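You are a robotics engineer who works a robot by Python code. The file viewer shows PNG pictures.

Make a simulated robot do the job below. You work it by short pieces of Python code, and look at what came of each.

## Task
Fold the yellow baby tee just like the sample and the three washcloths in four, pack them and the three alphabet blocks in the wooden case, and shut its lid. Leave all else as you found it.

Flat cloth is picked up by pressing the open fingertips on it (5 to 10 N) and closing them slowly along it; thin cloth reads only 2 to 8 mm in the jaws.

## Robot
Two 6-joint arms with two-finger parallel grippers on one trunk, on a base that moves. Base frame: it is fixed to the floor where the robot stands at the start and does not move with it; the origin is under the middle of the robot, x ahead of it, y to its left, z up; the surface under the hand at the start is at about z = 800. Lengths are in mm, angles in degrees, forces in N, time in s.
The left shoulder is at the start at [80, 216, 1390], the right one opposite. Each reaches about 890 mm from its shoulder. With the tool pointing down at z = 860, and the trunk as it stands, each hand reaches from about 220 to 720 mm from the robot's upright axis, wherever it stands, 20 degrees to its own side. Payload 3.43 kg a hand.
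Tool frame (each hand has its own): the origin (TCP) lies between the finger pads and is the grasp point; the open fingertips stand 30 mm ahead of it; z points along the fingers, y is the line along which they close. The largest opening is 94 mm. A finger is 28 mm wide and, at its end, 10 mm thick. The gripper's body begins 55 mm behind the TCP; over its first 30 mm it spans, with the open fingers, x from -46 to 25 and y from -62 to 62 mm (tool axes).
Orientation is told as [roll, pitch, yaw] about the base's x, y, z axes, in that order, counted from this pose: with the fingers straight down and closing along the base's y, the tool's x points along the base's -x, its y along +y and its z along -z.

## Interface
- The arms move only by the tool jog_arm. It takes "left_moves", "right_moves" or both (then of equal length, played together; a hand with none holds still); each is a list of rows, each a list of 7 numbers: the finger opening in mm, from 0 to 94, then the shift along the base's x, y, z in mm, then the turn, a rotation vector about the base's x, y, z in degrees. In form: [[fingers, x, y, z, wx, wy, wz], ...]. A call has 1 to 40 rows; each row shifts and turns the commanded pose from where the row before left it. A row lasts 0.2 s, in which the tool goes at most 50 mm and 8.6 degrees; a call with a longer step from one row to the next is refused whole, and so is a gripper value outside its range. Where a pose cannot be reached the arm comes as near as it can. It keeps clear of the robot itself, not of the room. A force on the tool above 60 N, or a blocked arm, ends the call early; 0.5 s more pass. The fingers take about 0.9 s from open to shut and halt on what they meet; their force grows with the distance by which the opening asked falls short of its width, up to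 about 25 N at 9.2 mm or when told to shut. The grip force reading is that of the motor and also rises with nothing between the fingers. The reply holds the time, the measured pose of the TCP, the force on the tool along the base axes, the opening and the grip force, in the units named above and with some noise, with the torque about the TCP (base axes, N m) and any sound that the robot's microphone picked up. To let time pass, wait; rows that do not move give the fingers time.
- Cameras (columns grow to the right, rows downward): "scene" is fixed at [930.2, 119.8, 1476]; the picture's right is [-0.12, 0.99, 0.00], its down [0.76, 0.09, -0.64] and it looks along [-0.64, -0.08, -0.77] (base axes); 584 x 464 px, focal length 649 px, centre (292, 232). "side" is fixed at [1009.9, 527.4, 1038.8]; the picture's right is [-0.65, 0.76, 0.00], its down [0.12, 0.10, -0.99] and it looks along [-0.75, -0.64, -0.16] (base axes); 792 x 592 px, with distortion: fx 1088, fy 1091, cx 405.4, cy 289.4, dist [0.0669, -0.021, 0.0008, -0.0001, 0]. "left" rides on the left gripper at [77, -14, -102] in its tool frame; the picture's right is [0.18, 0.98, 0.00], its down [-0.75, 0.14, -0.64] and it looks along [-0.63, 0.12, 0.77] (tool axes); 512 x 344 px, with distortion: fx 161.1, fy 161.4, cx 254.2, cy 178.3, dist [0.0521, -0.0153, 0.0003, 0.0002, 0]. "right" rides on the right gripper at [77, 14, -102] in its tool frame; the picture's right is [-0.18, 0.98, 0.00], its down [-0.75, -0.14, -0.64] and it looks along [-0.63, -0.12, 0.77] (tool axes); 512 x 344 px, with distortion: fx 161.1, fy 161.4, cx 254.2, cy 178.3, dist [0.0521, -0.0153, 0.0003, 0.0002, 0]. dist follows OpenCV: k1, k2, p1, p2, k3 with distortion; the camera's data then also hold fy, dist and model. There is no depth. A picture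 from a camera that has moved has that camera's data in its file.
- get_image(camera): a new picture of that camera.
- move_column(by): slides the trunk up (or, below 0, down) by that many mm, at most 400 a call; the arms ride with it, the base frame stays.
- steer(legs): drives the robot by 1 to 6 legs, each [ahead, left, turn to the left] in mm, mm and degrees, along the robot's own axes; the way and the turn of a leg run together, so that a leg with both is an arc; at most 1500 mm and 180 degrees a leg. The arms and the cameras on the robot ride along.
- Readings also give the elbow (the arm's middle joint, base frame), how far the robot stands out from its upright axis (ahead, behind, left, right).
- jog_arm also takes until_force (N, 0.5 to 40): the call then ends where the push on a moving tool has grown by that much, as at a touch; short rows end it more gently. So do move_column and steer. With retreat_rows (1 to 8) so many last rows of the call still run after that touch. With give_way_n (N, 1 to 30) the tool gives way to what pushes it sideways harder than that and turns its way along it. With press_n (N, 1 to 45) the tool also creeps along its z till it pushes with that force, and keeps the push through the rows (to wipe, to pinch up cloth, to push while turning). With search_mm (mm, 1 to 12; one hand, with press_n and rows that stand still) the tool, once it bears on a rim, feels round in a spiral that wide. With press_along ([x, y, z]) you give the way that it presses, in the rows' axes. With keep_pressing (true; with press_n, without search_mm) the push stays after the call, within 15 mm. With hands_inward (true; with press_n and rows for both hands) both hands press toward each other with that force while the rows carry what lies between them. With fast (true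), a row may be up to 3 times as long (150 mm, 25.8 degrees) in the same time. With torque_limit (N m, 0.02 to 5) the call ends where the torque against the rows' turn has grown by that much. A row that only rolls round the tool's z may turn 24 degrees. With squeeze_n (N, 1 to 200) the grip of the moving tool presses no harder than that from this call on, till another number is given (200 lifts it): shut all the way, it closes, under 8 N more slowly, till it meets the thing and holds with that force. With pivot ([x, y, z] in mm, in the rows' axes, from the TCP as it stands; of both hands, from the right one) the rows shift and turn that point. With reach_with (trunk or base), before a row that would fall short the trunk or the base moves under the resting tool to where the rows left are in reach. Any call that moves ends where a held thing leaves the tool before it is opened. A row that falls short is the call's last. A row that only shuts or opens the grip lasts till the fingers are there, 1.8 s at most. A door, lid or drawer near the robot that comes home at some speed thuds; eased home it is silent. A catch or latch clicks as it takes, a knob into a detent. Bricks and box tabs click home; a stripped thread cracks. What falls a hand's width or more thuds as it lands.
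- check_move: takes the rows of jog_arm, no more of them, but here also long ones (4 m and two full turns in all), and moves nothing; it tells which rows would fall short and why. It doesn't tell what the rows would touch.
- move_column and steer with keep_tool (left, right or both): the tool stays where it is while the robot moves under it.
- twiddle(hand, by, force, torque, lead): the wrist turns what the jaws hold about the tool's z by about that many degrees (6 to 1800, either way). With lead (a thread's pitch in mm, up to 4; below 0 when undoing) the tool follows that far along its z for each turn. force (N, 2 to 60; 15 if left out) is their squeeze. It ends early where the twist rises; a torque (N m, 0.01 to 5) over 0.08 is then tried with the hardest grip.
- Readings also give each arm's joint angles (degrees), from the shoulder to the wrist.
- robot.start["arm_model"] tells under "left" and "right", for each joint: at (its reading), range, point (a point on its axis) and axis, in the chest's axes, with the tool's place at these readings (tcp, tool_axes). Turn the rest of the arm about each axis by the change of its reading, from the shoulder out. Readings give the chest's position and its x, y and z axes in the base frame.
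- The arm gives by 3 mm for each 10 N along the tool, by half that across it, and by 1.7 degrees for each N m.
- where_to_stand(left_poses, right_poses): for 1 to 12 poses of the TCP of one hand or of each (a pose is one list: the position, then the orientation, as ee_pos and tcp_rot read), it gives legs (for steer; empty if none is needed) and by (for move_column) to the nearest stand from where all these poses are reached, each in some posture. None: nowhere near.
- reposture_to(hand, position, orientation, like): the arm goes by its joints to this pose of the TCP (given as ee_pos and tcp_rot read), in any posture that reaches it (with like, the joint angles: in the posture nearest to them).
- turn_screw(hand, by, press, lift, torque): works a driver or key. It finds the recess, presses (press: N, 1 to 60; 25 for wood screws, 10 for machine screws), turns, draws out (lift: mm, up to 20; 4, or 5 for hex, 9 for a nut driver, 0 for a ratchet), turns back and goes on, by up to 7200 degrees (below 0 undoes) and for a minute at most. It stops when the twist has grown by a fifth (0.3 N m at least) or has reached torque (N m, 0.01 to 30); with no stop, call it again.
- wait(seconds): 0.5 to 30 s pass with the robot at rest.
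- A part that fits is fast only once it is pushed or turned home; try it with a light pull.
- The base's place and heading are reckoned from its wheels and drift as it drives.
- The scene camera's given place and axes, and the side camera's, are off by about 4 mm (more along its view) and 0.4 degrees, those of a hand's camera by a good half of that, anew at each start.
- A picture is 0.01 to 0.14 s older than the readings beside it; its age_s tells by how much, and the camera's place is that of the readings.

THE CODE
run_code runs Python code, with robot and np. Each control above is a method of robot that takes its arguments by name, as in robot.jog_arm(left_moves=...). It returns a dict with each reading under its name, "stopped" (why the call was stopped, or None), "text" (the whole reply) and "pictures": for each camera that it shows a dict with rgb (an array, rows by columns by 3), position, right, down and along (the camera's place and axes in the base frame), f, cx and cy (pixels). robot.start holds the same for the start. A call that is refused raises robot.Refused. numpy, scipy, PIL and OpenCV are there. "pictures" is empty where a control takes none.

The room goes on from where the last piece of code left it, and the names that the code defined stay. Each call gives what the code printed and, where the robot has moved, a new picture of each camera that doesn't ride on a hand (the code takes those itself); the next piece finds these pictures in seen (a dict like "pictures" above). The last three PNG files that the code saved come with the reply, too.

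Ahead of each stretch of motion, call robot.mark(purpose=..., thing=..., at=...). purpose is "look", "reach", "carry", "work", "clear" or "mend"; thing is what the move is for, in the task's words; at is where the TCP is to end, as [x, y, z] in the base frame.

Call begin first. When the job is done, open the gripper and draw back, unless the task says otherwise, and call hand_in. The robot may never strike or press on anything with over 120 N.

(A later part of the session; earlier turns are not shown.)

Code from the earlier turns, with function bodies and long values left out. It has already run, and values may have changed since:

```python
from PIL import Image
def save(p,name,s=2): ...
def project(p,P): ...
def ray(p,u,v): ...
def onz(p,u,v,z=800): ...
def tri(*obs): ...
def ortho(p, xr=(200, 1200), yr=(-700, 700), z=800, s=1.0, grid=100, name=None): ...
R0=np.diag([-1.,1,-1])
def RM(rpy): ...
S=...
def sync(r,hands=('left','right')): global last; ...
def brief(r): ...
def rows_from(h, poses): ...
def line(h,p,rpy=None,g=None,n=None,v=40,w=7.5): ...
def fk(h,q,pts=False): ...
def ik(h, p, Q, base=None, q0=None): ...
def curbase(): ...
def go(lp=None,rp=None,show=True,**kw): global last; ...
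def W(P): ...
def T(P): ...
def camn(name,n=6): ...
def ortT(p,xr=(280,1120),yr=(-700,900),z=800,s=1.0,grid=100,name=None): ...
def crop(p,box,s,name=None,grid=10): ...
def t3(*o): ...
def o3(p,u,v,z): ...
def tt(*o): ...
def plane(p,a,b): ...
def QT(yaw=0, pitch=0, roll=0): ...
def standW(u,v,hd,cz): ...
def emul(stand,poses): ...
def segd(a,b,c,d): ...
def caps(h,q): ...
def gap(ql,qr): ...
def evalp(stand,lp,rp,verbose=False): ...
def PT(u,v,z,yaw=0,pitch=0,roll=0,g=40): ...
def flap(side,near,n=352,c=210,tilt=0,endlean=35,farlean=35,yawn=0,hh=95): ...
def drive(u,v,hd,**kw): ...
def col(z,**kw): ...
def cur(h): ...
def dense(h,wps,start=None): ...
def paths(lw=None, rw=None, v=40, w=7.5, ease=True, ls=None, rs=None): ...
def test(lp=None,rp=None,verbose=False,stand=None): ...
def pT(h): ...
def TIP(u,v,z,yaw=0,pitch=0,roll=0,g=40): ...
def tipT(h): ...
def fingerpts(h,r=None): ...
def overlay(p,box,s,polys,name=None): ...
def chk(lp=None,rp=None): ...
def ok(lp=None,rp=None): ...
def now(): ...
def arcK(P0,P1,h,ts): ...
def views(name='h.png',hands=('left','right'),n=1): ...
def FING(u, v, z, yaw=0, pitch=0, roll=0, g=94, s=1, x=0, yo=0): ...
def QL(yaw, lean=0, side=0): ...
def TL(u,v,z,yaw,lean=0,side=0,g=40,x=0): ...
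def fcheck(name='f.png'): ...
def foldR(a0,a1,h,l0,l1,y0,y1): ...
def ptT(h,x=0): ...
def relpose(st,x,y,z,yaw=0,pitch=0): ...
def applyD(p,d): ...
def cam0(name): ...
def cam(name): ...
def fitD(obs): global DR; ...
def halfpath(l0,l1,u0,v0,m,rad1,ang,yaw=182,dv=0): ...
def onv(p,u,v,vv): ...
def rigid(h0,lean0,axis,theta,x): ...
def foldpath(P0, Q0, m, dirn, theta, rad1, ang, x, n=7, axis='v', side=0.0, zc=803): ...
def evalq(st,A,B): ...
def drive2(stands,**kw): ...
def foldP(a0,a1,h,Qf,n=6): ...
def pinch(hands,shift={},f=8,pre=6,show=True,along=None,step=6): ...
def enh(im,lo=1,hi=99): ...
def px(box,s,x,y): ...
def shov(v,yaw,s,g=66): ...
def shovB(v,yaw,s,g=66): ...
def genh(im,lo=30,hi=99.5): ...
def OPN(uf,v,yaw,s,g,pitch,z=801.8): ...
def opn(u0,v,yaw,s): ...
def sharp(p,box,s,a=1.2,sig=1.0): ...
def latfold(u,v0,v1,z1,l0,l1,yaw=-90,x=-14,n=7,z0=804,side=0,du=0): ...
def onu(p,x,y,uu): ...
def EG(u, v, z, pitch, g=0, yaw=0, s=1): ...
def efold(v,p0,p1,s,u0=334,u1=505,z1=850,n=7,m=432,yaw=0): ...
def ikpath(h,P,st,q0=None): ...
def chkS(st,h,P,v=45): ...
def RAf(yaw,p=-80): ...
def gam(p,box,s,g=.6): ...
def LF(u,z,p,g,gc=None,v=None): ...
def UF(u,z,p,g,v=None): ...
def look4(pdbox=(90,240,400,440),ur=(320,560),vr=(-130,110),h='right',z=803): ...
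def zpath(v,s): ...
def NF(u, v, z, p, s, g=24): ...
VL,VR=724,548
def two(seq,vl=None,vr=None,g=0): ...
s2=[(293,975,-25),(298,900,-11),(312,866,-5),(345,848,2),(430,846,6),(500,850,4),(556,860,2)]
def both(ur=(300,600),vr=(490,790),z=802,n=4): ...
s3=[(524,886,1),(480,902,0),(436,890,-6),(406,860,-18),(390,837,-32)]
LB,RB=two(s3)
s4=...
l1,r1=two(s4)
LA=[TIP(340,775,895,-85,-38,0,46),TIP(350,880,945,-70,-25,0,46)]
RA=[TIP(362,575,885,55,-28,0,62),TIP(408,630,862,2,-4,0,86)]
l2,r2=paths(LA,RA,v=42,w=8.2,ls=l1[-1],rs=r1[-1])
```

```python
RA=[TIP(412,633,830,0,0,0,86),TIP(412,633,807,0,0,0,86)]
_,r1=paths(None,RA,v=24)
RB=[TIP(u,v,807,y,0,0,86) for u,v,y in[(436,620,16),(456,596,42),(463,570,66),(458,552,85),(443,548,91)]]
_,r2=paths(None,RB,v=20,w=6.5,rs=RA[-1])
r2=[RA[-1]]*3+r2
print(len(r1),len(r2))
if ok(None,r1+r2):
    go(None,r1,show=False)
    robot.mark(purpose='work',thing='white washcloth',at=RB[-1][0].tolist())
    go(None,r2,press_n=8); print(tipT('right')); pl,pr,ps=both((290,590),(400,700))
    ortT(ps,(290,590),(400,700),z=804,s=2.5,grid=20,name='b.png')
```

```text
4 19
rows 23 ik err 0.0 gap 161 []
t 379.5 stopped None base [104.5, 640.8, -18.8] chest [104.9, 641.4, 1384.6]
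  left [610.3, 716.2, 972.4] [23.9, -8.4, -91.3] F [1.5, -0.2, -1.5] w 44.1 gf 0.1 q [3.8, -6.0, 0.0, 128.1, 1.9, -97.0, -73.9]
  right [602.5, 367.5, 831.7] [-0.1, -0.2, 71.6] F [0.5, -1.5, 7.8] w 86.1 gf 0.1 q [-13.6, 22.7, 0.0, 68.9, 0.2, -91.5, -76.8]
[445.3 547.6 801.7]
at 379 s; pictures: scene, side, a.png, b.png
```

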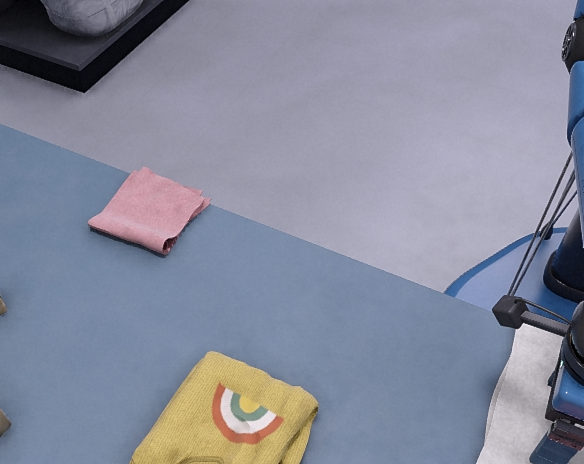

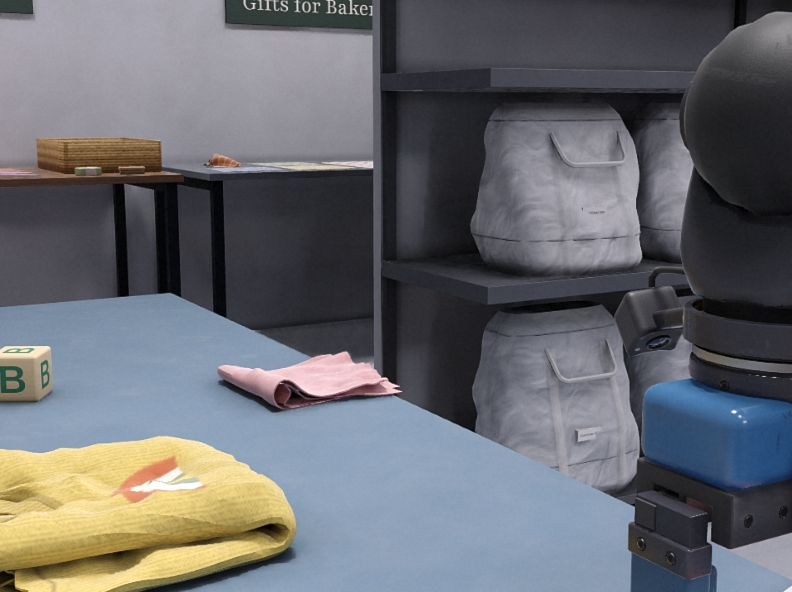

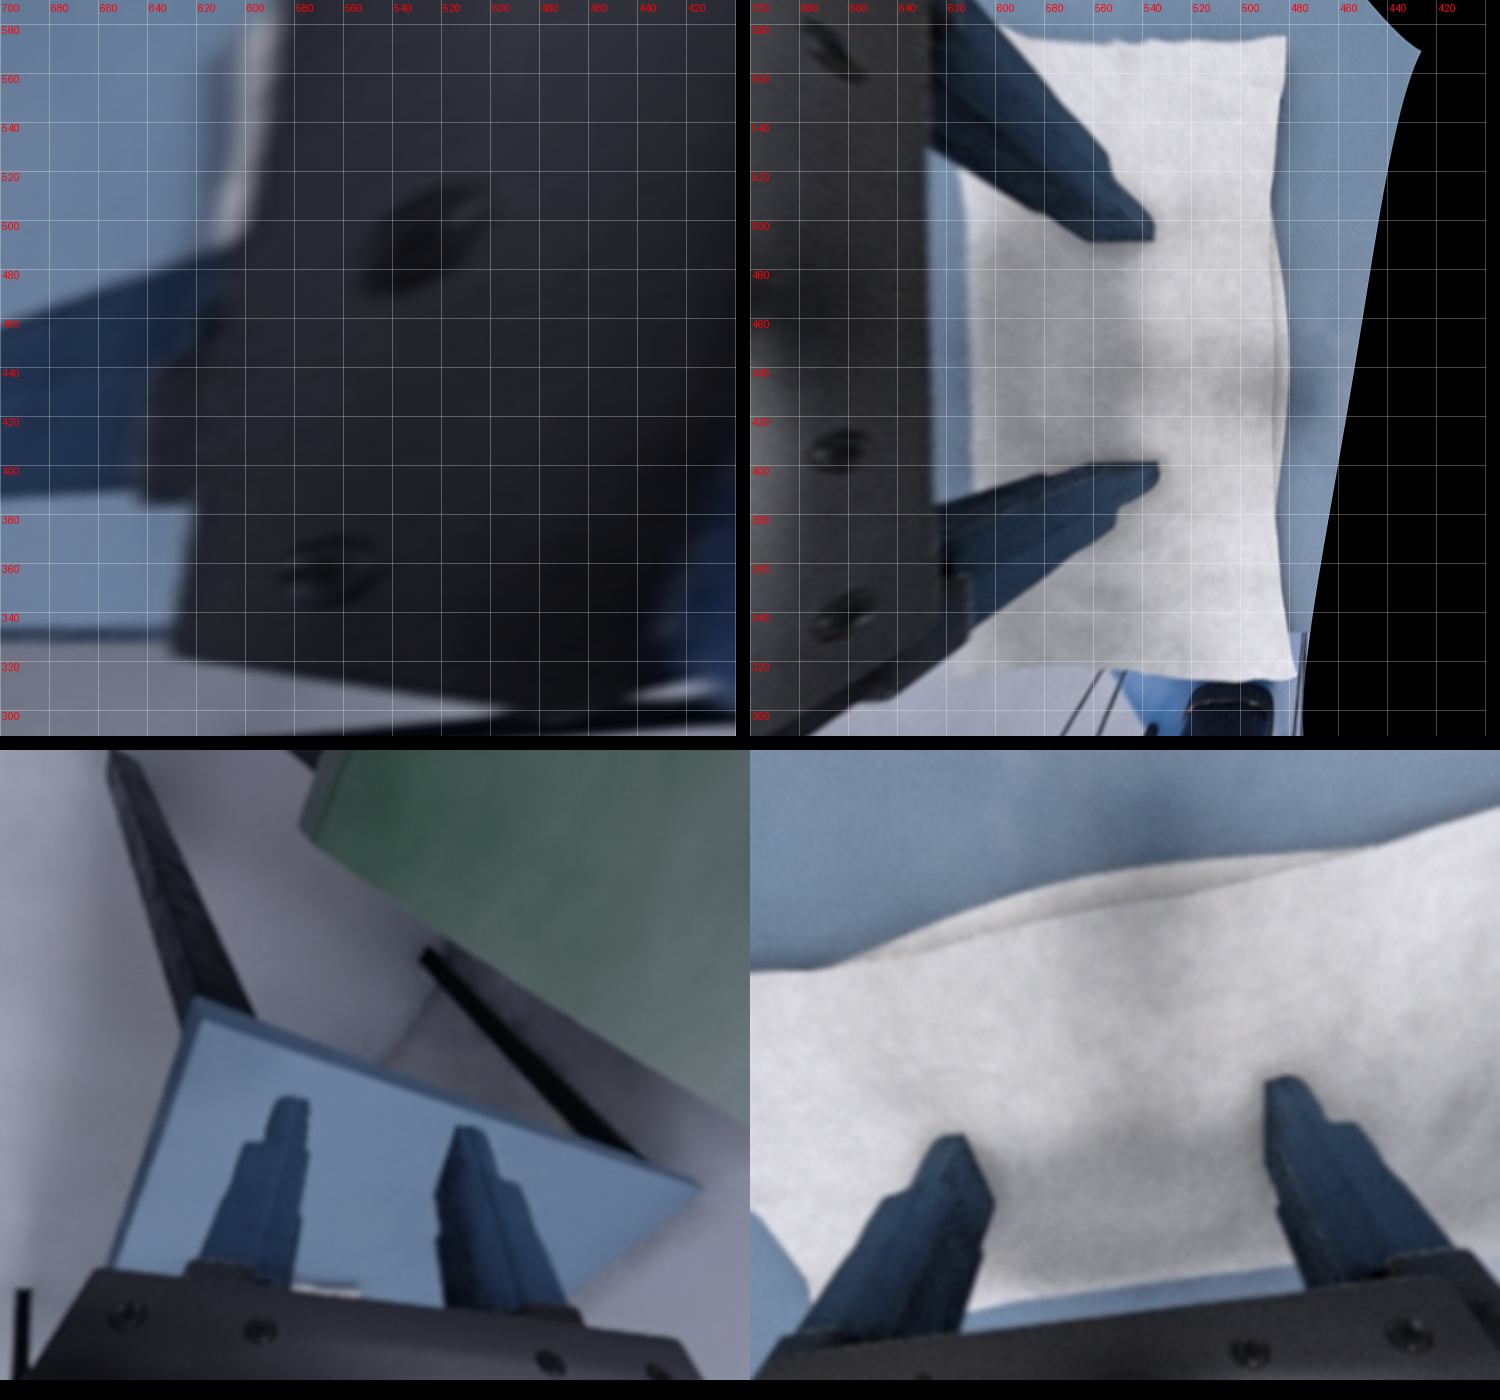

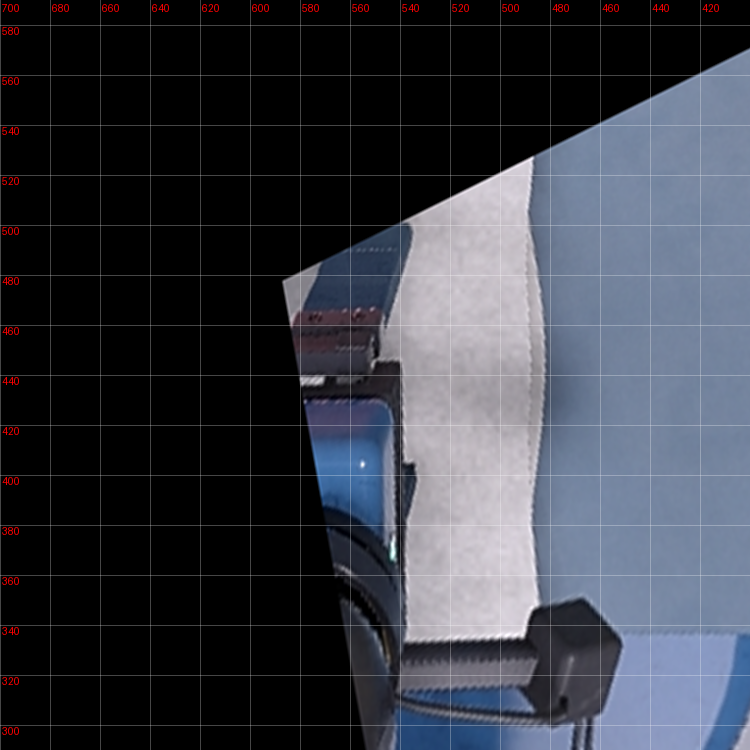

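```python
V0=546
RA=[TIP(443,V0,830,90,-2,0,84),EG(375,V0,872,-34,70,0,1),EG(300,V0,858,-66,56,0,1),EG(288,V0,818,-79,52,0,1),EG(298,V0,803,-82,52,0,1)]
_,rp=paths(None,RA,v=40,w=8.2)
if ok(None,rp):
    robot.mark(purpose='reach',thing='white washcloth',at=EG(333,V0,803.5,-82,0,0,1)[0].tolist())
    go(None,rp,show=False); pr=camn('right',6); ps=camn('scene',4)
    im=Image.new('RGB',(1500,1100)); im.paste(crop(pr,(180,0,330,220),5,grid=10),(0,0)); im.paste(ortT(ps,(290,590),(400,700),z=804,s=2.5,grid=20),(750,0)); im.save('a.png')
```

```text
rows 12 ik err 0.0 gap 225 []
at 382 s; pictures: scene, side, a.png
```

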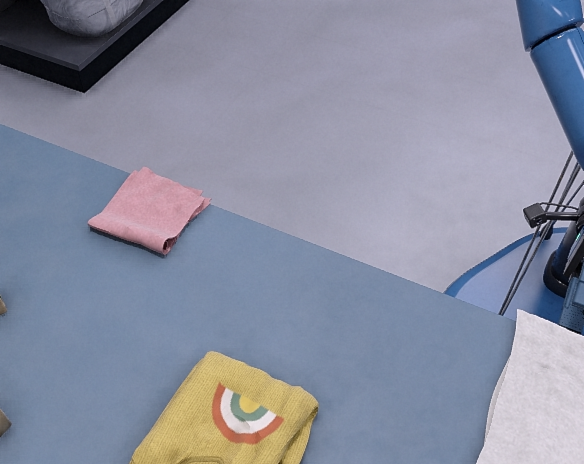

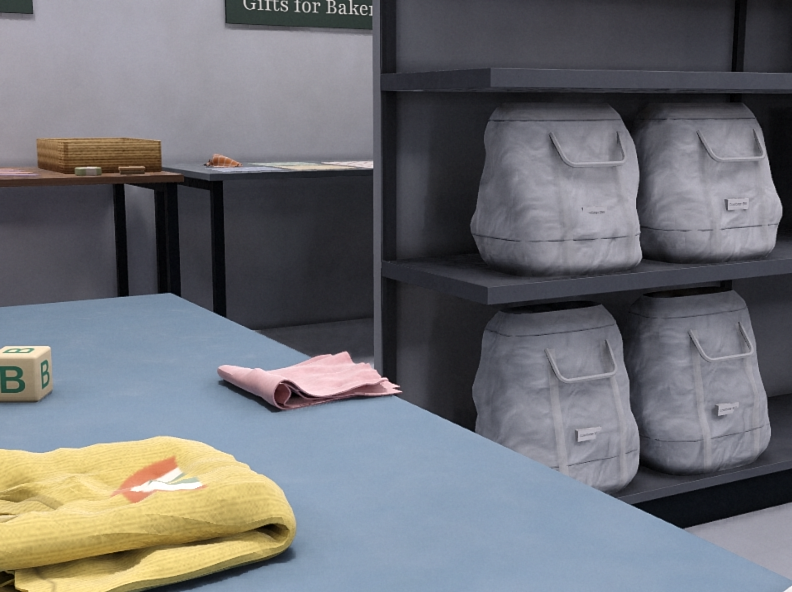

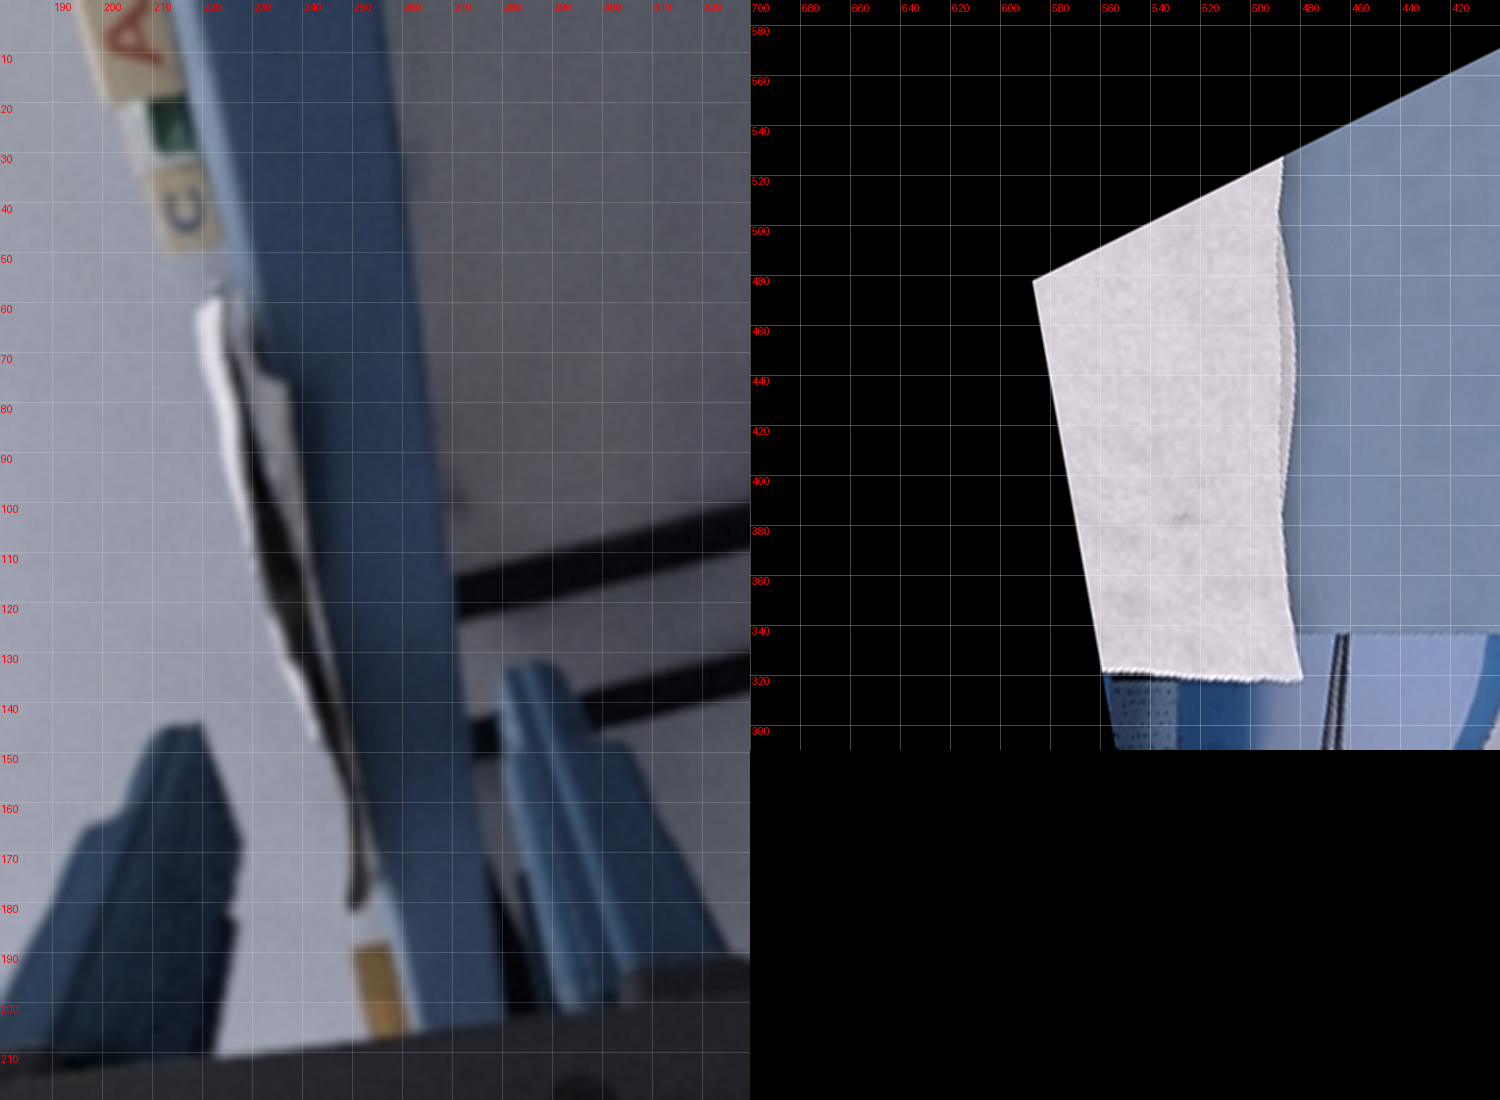

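```python
print([onv(pr,x,y,482).tolist() for x,y in[(222,59),(236.5,75.5),(232,74)]], onv(pr,250,181,610), [onu(pr,x,y,321).tolist() for x,y in[(238,135),(246,135)]])
seq=[(306,803,52),(318,803,52),(328,803,50),(332,803.5,38),(333.5,804,24),(333.5,804,10),(333.5,804,0),(333.5,804,0)]
rp=[EG(u,V0,z,-82,g,0,1) for u,z,g in seq]
if ok(None,rp):
    go(None,rp); pr=camn('right',6); ps=camn('scene',4)
    im=Image.new('RGB',(1500,1100)); im.paste(gam(pr,(180,0,330,220),5,.8),(0,0)); im.paste(ortT(ps,(290,590),(400,700),z=804,s=2.5,grid=20),(750,0)); im.save('a.png')
```

```text
[[477.1, 482.0, 809.9], [265.9, 482.0, 800.1], [276.5, 482.0, 802.2]] [331.9 610.  810.9] [[321.0, 538.0, 810.0], [321.0, 540.0, 802.0]]
rows 8 ik err 0.0 gap 273 []
t 384.8 stopped None base [104.4, 640.8, -18.8] chest [104.7, 640.8, 1384.6]
  left [610.2, 715.8, 972.3] [23.9, -8.4, -91.3] F [2.0, -0.7, 1.0] w 44.1 gf 0.0 q [3.8, -6.0, 0.0, 128.1, 1.9, -96.9, -73.9]
  right [465.5, 414.1, 805.6] [-82.0, -0.1, 70.3] F [-3.3, 2.0, 7.1] w 2.7 gf 25.0 q [-42.4, -17.9, 0.0, 77.1, -110.0, -46.3, 35.5]
at 385 s; pictures: scene, side, a.png
```

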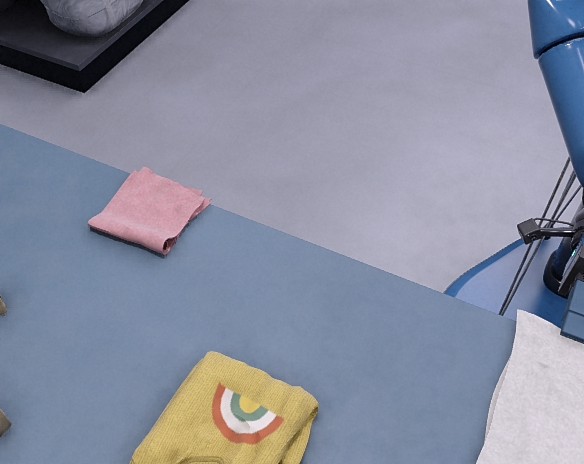

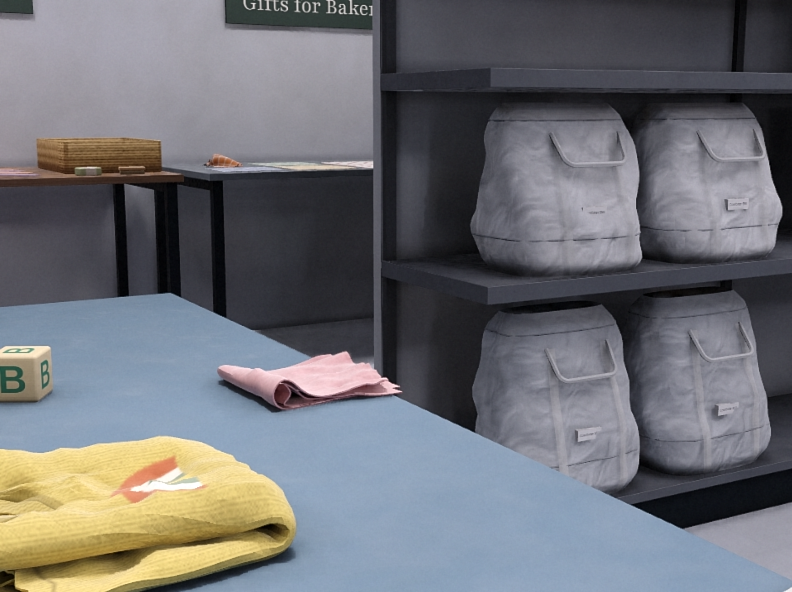

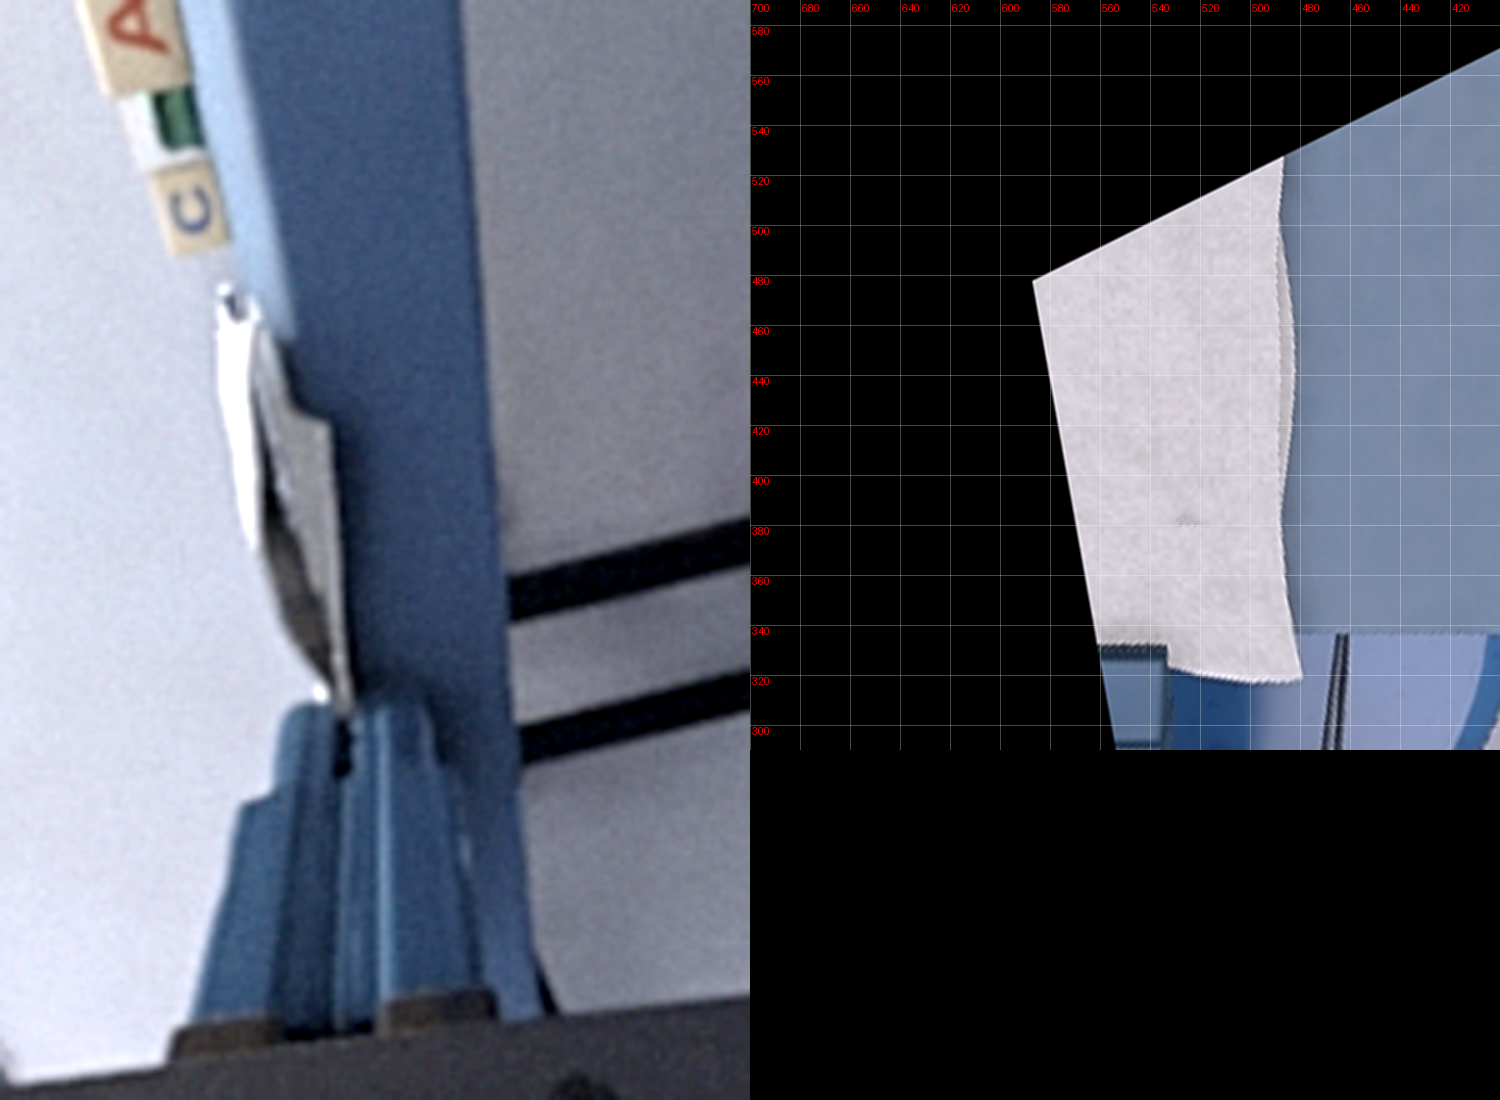

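```python
RA=[EG(u,V0,z,p,0,0,1) for u,z,p in[(335,830,-75),(336,900,-52),(320,985,-36),(294,1046,-34)]]
_,rp=paths(None,RA,v=32)
if ok(None,rp):
    robot.mark(purpose='work',thing='white washcloth',at=rp[-1][0].tolist())
    go(None,rp); views('h.png',n=3)
```

```text
rows 10 ik err 0.0 gap 225 []
t 387.3 stopped None base [104.4, 640.8, -18.8] chest [105.6, 641.0, 1384.6]
  left [610.7, 715.9, 972.1] [23.8, -8.4, -91.3] F [1.4, -0.7, 1.2] w 44.1 gf 0.0 q [3.8, -6.0, 0.0, 128.1, 1.9, -97.0, -73.9]
  right [441.0, 422.4, 1067.4] [-33.9, 0.0, 70.5] F [-0.9, -0.3, -0.3] w 2.7 gf 24.5 q [-31.4, -7.0, 0.0, 146.5, -18.2, -108.9, -68.5]
at 390 s; pictures: scene, side, h.png
```

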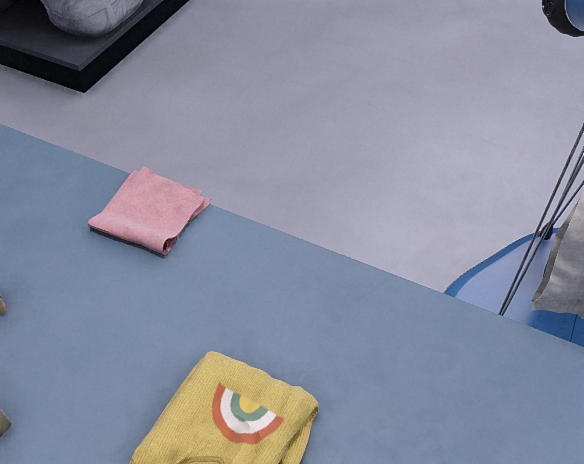

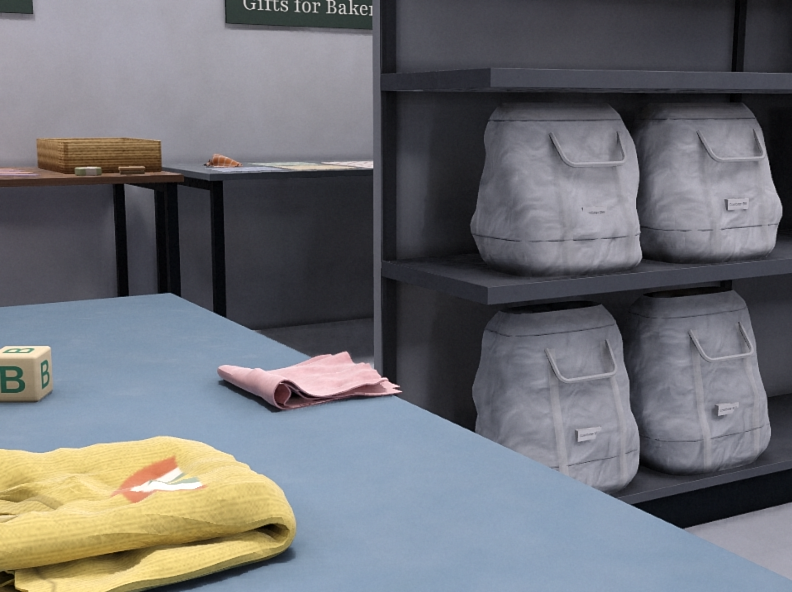

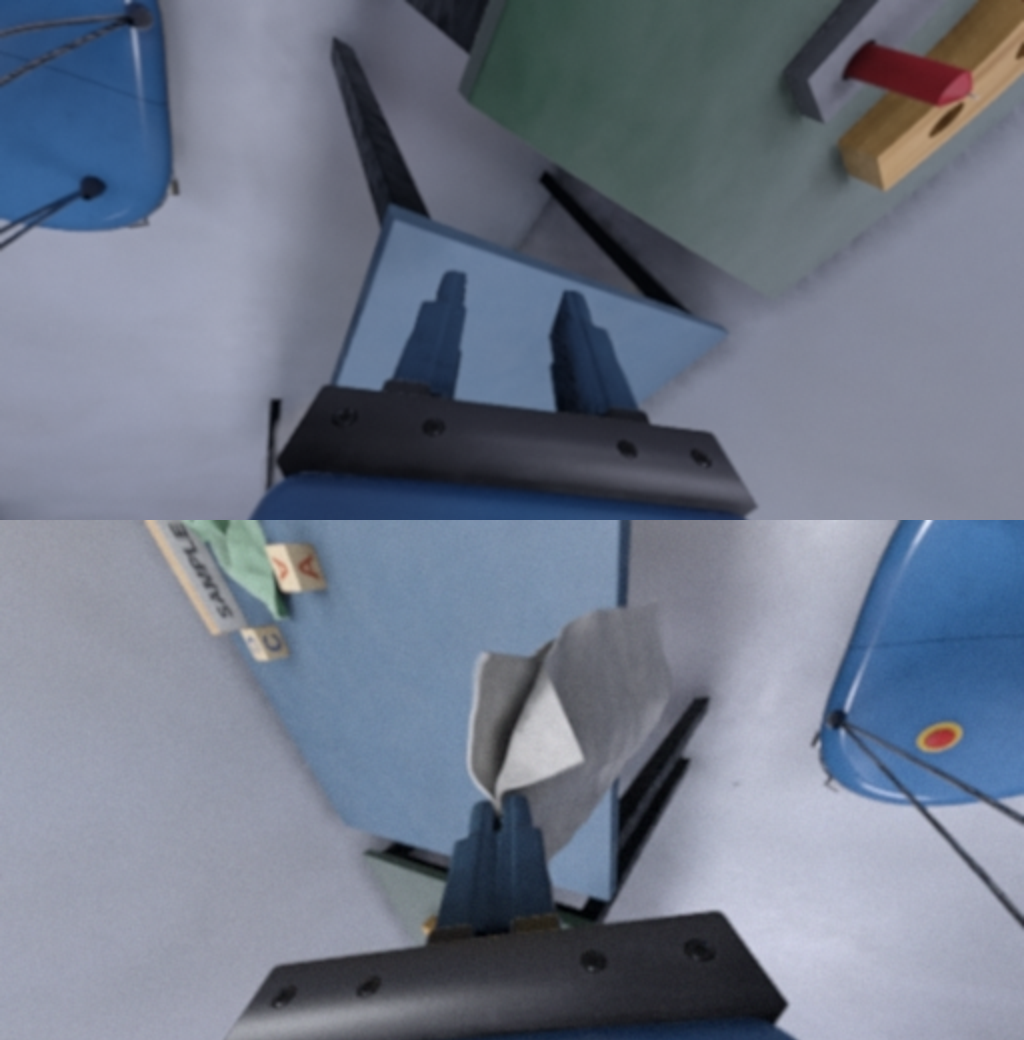

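```python
robot.mark(purpose='carry',thing='white washcloth',at=EG(294,150,1046,-34,0,0,1)[0].tolist())
drive(-116,243,0.7); print(tipT('right'),tipT('left'))
pd=camn('side',4); ps=camn('scene',4); pr=camn('right',6); fcheck('f.png')
im=Image.new('RGB',(1900,1100)); im.paste(sharp(pd,(430,60,730,480),2,.5),(0,0)); im.paste(sharp(ps,(260,60,440,300),4,.5),(600,0)); im.paste(gam(pr,(215,20,355,190),4,.8),(1330,0)); im.save('a.png')
```

```text
t 392.8 stopped None base [-26.6, 262.7, -18.9] chest [-25.0, 268.0, 1384.6]
  left [479.8, 341.5, 972.0] [23.6, -8.2, -91.3] F [-0.4, 0.5, 0.3] w 44.1 gf 0.1 q [3.7, -5.8, 0.0, 128.1, 1.7, -97.4, -73.8]
  right [310.4, 48.6, 1066.5] [-33.8, 0.1, 70.3] F [-1.9, 1.0, 1.7] w 2.7 gf 24.6 q [-31.4, -7.0, 0.0, 146.3, -18.3, -108.8, -68.4]
stand [-113.  239.] 0.6
[ 293.1  149.3 1041.6] [350.9 482.1 944.8]
at 395 s; pictures: scene, side, f.png, a.png
```

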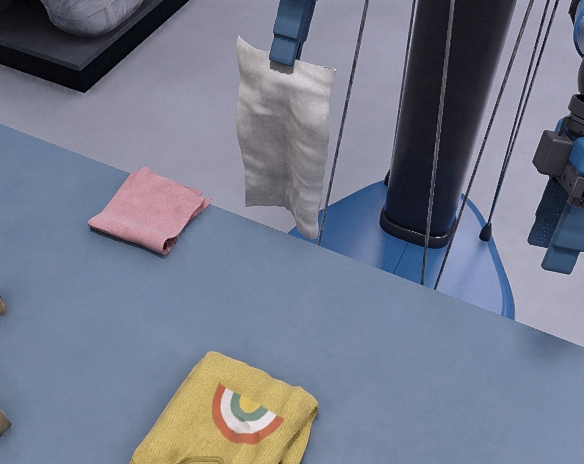

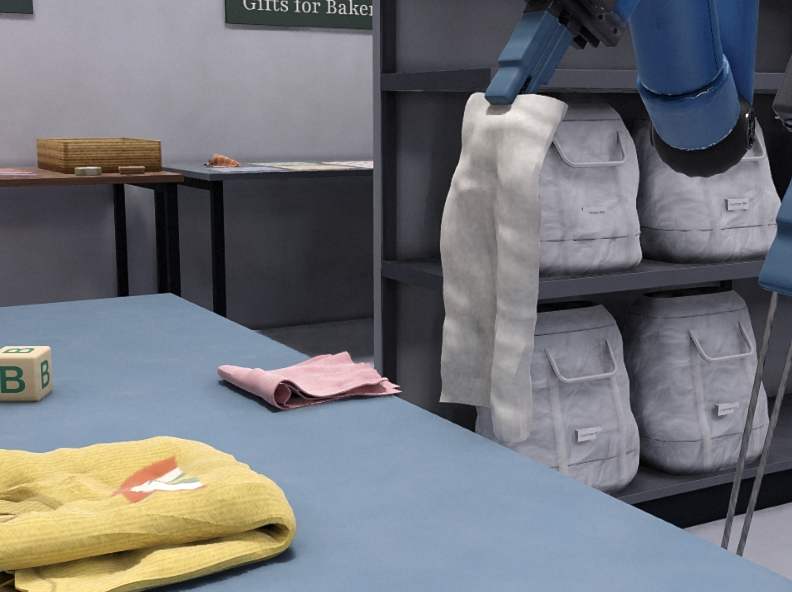

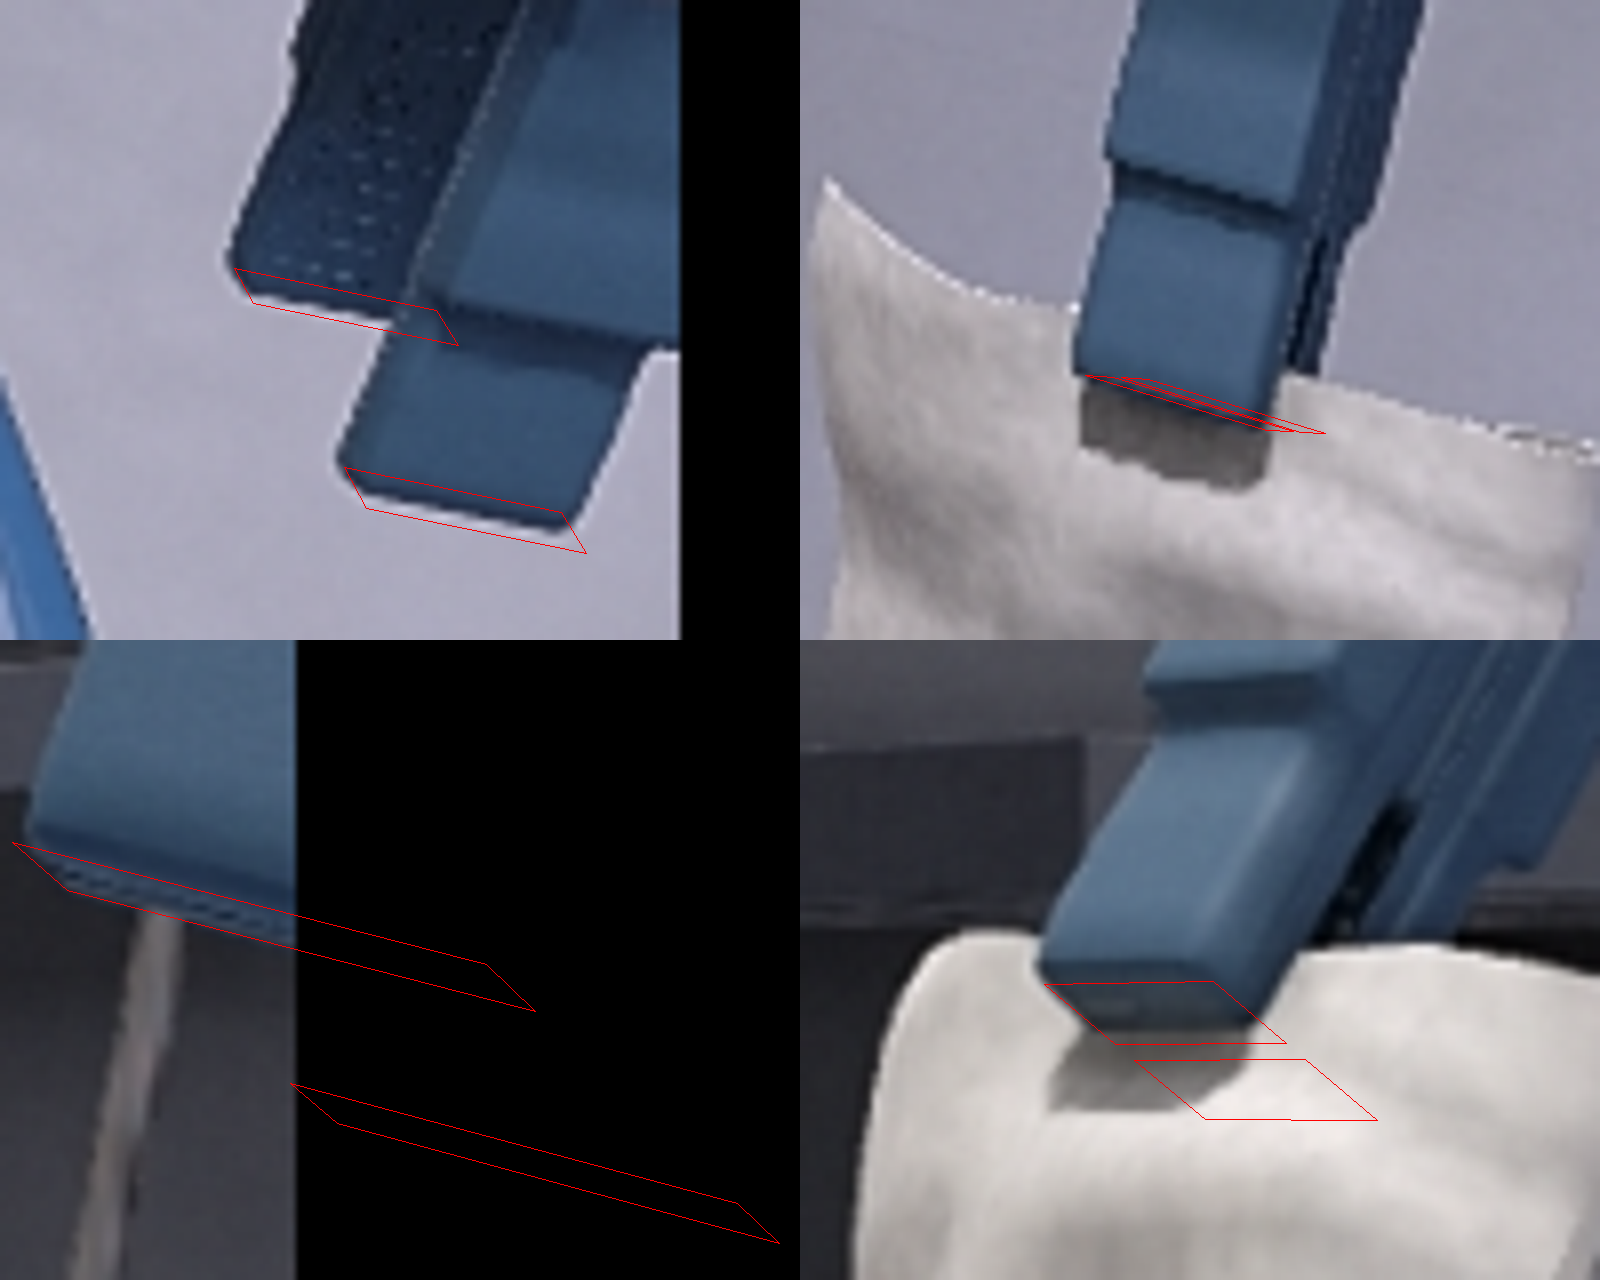

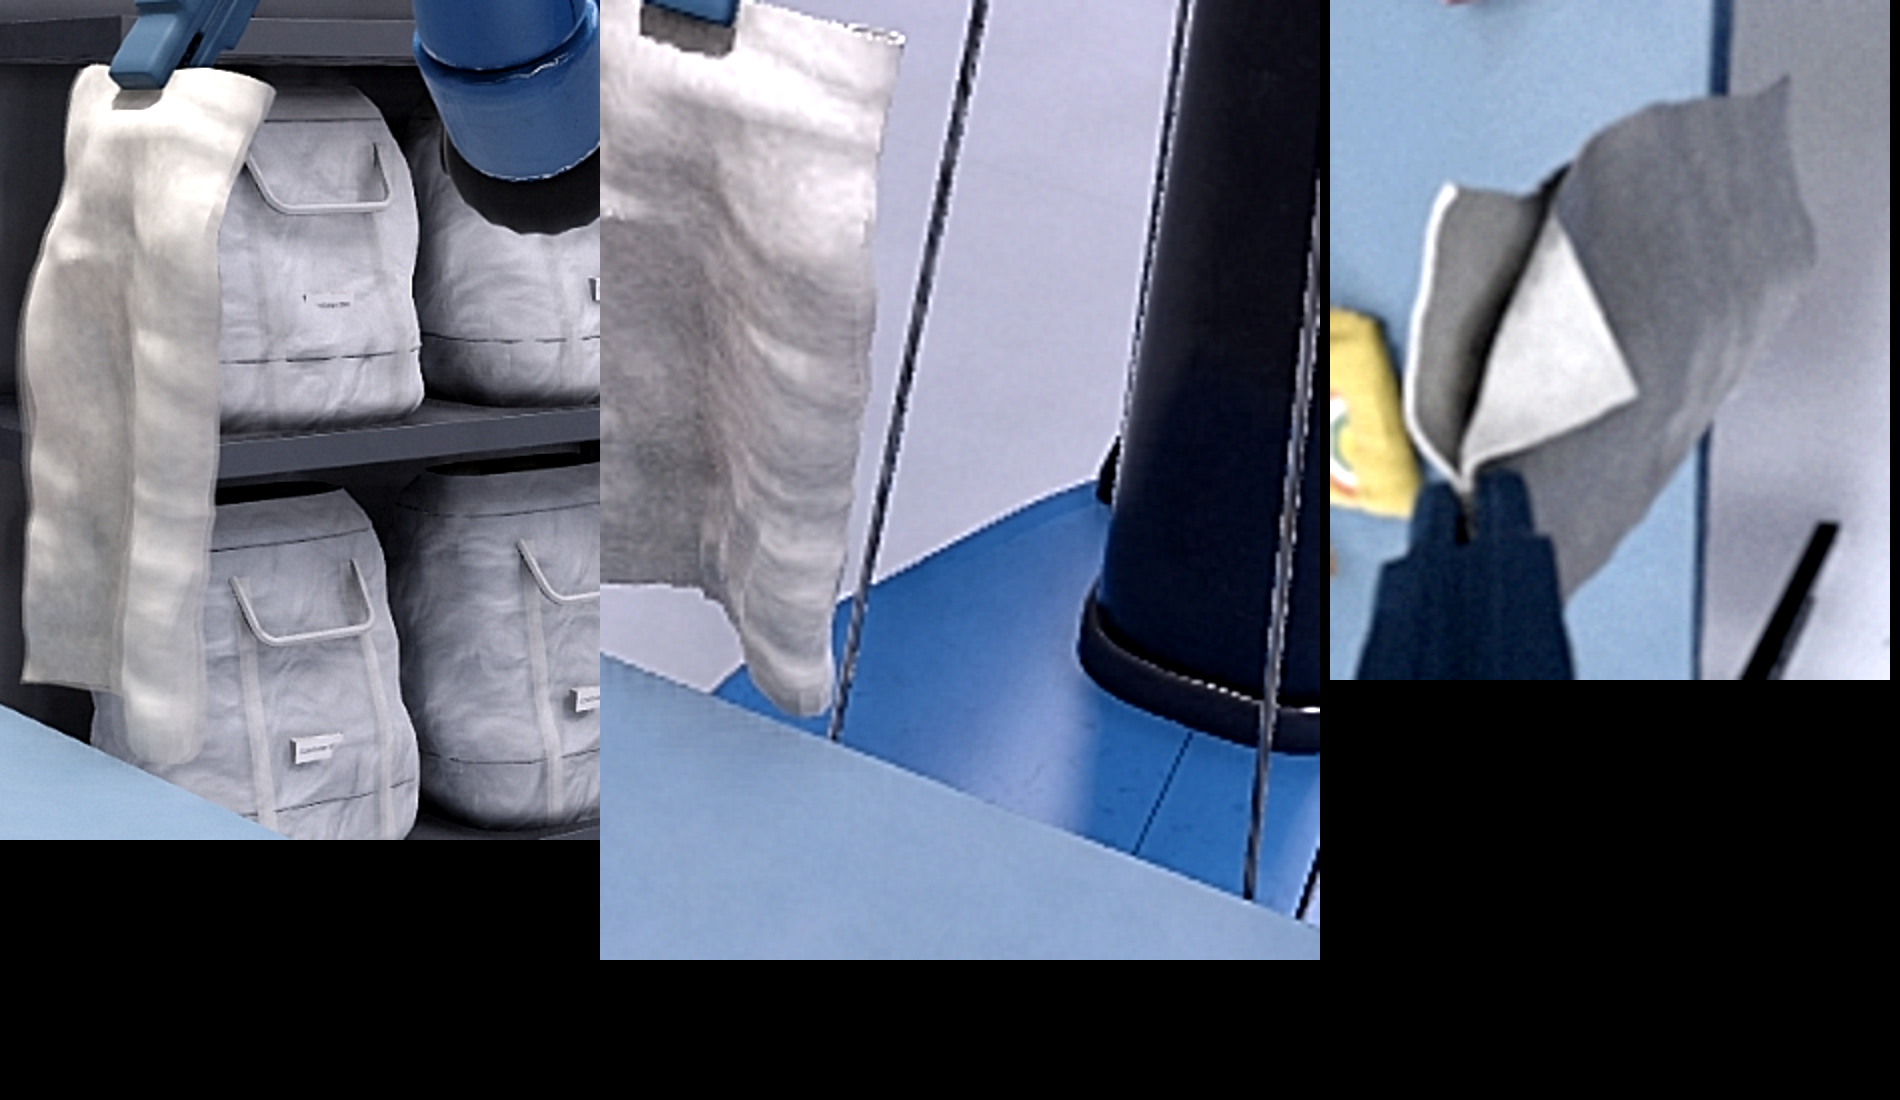

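```python
o,d=ray(pr,291.5,118.3); o=T(o); d=T(d); d/=np.linalg.norm(d)
G=T(S['right']['p']+19*(S['right']['R'].as_matrix()@R0)[:,2])+np.array([0,-14,0]); print('G',G,'cam',o)
for t in range(100,200,10):
    X=o+d*t; print(t,np.round(X),round(np.linalg.norm(X-G)))
print(np.round([onv(pr,244.5,65.5,vv) for vv in(80,85,90)]))
pl=camn('left',6); save(pl,'h.png')
print(tt((pr,244.5,65.8),(ps,237.5,37)))
```

```text
G [ 286.94236159  135.36157442 1050.71131913] cam [ 206.23022015   70.69608403 1143.2       ]
100 [ 245.  107. 1059.] 51
110 [ 249.  111. 1050.] 45
120 [ 253.  114. 1042.] 41
130 [ 257.  118. 1033.] 39
140 [ 261.  121. 1025.] 39
150 [ 265.  125. 1016.] 42
160 [ 269.  129. 1008.] 47
170 [273. 132. 999.] 53
180 [277. 136. 991.] 61
190 [281. 139. 982.] 69
[[ 274.   80. 1056.]
 [ 310.   85. 1008.]
 [ 346.   90.  961.]]
(array([ 280.,   81., 1047.]), [0.1, 0.1])
at 395 s; pictures: h.png
```

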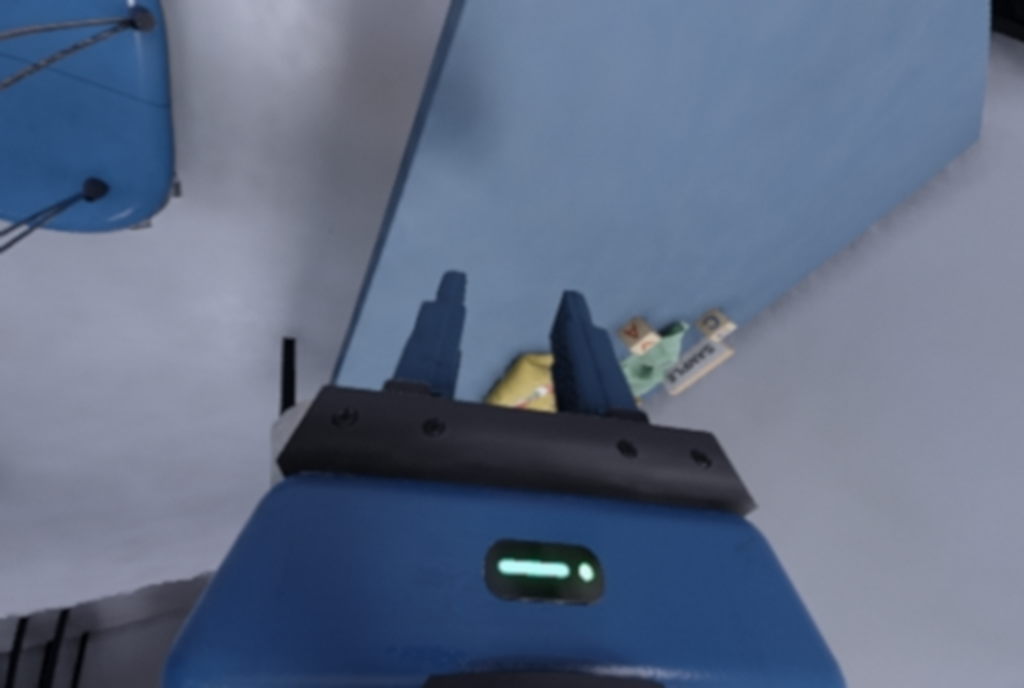

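```python
V0=140
RA=[EG(u,v,z,p,0,0,1) for u,v,z,p in[(292,146,975,-24),(297,142,900,-10),(312,V0,864,-3),(345,V0,846,4),(430,V0,846,10),(485,V0,856,8),(526,V0,872,4)]]
_,rp=paths(None,RA,v=26)
def look5(pdbox=(200,330,660,592),ur=(290,570),vr=(0,280),h='right',z=804,hb=(130,0,380,210)):
    pd=camn('side',3); ps=camn('scene',3); pr=camn(h,5)
    im=Image.new('RGB',(1700,1250)); im.paste(sharp(pd,pdbox,2,.5),(0,0)); s=600/max(ur[1]-ur[0],vr[1]-vr[0])
    im.paste(ortT(ps,ur,vr,z=z,s=s,grid=20),(0,640)); im.paste(ortT(pr,ur,vr,z=z,s=s,grid=20),(620,640)); im.paste(gam(pr,hb,3,.9),(940,0)); im.save('a.png')
    return pd,ps,pr
if ok(None,rp):
    robot.mark(purpose='work',thing='white washcloth',at=rp[-1][0].tolist())
    go(None,rp,show=False); pd,ps,pr=look5()
```

```text
rows 17 ik err 0.0 gap 230 []
at 399 s; pictures: scene, side, a.png
```

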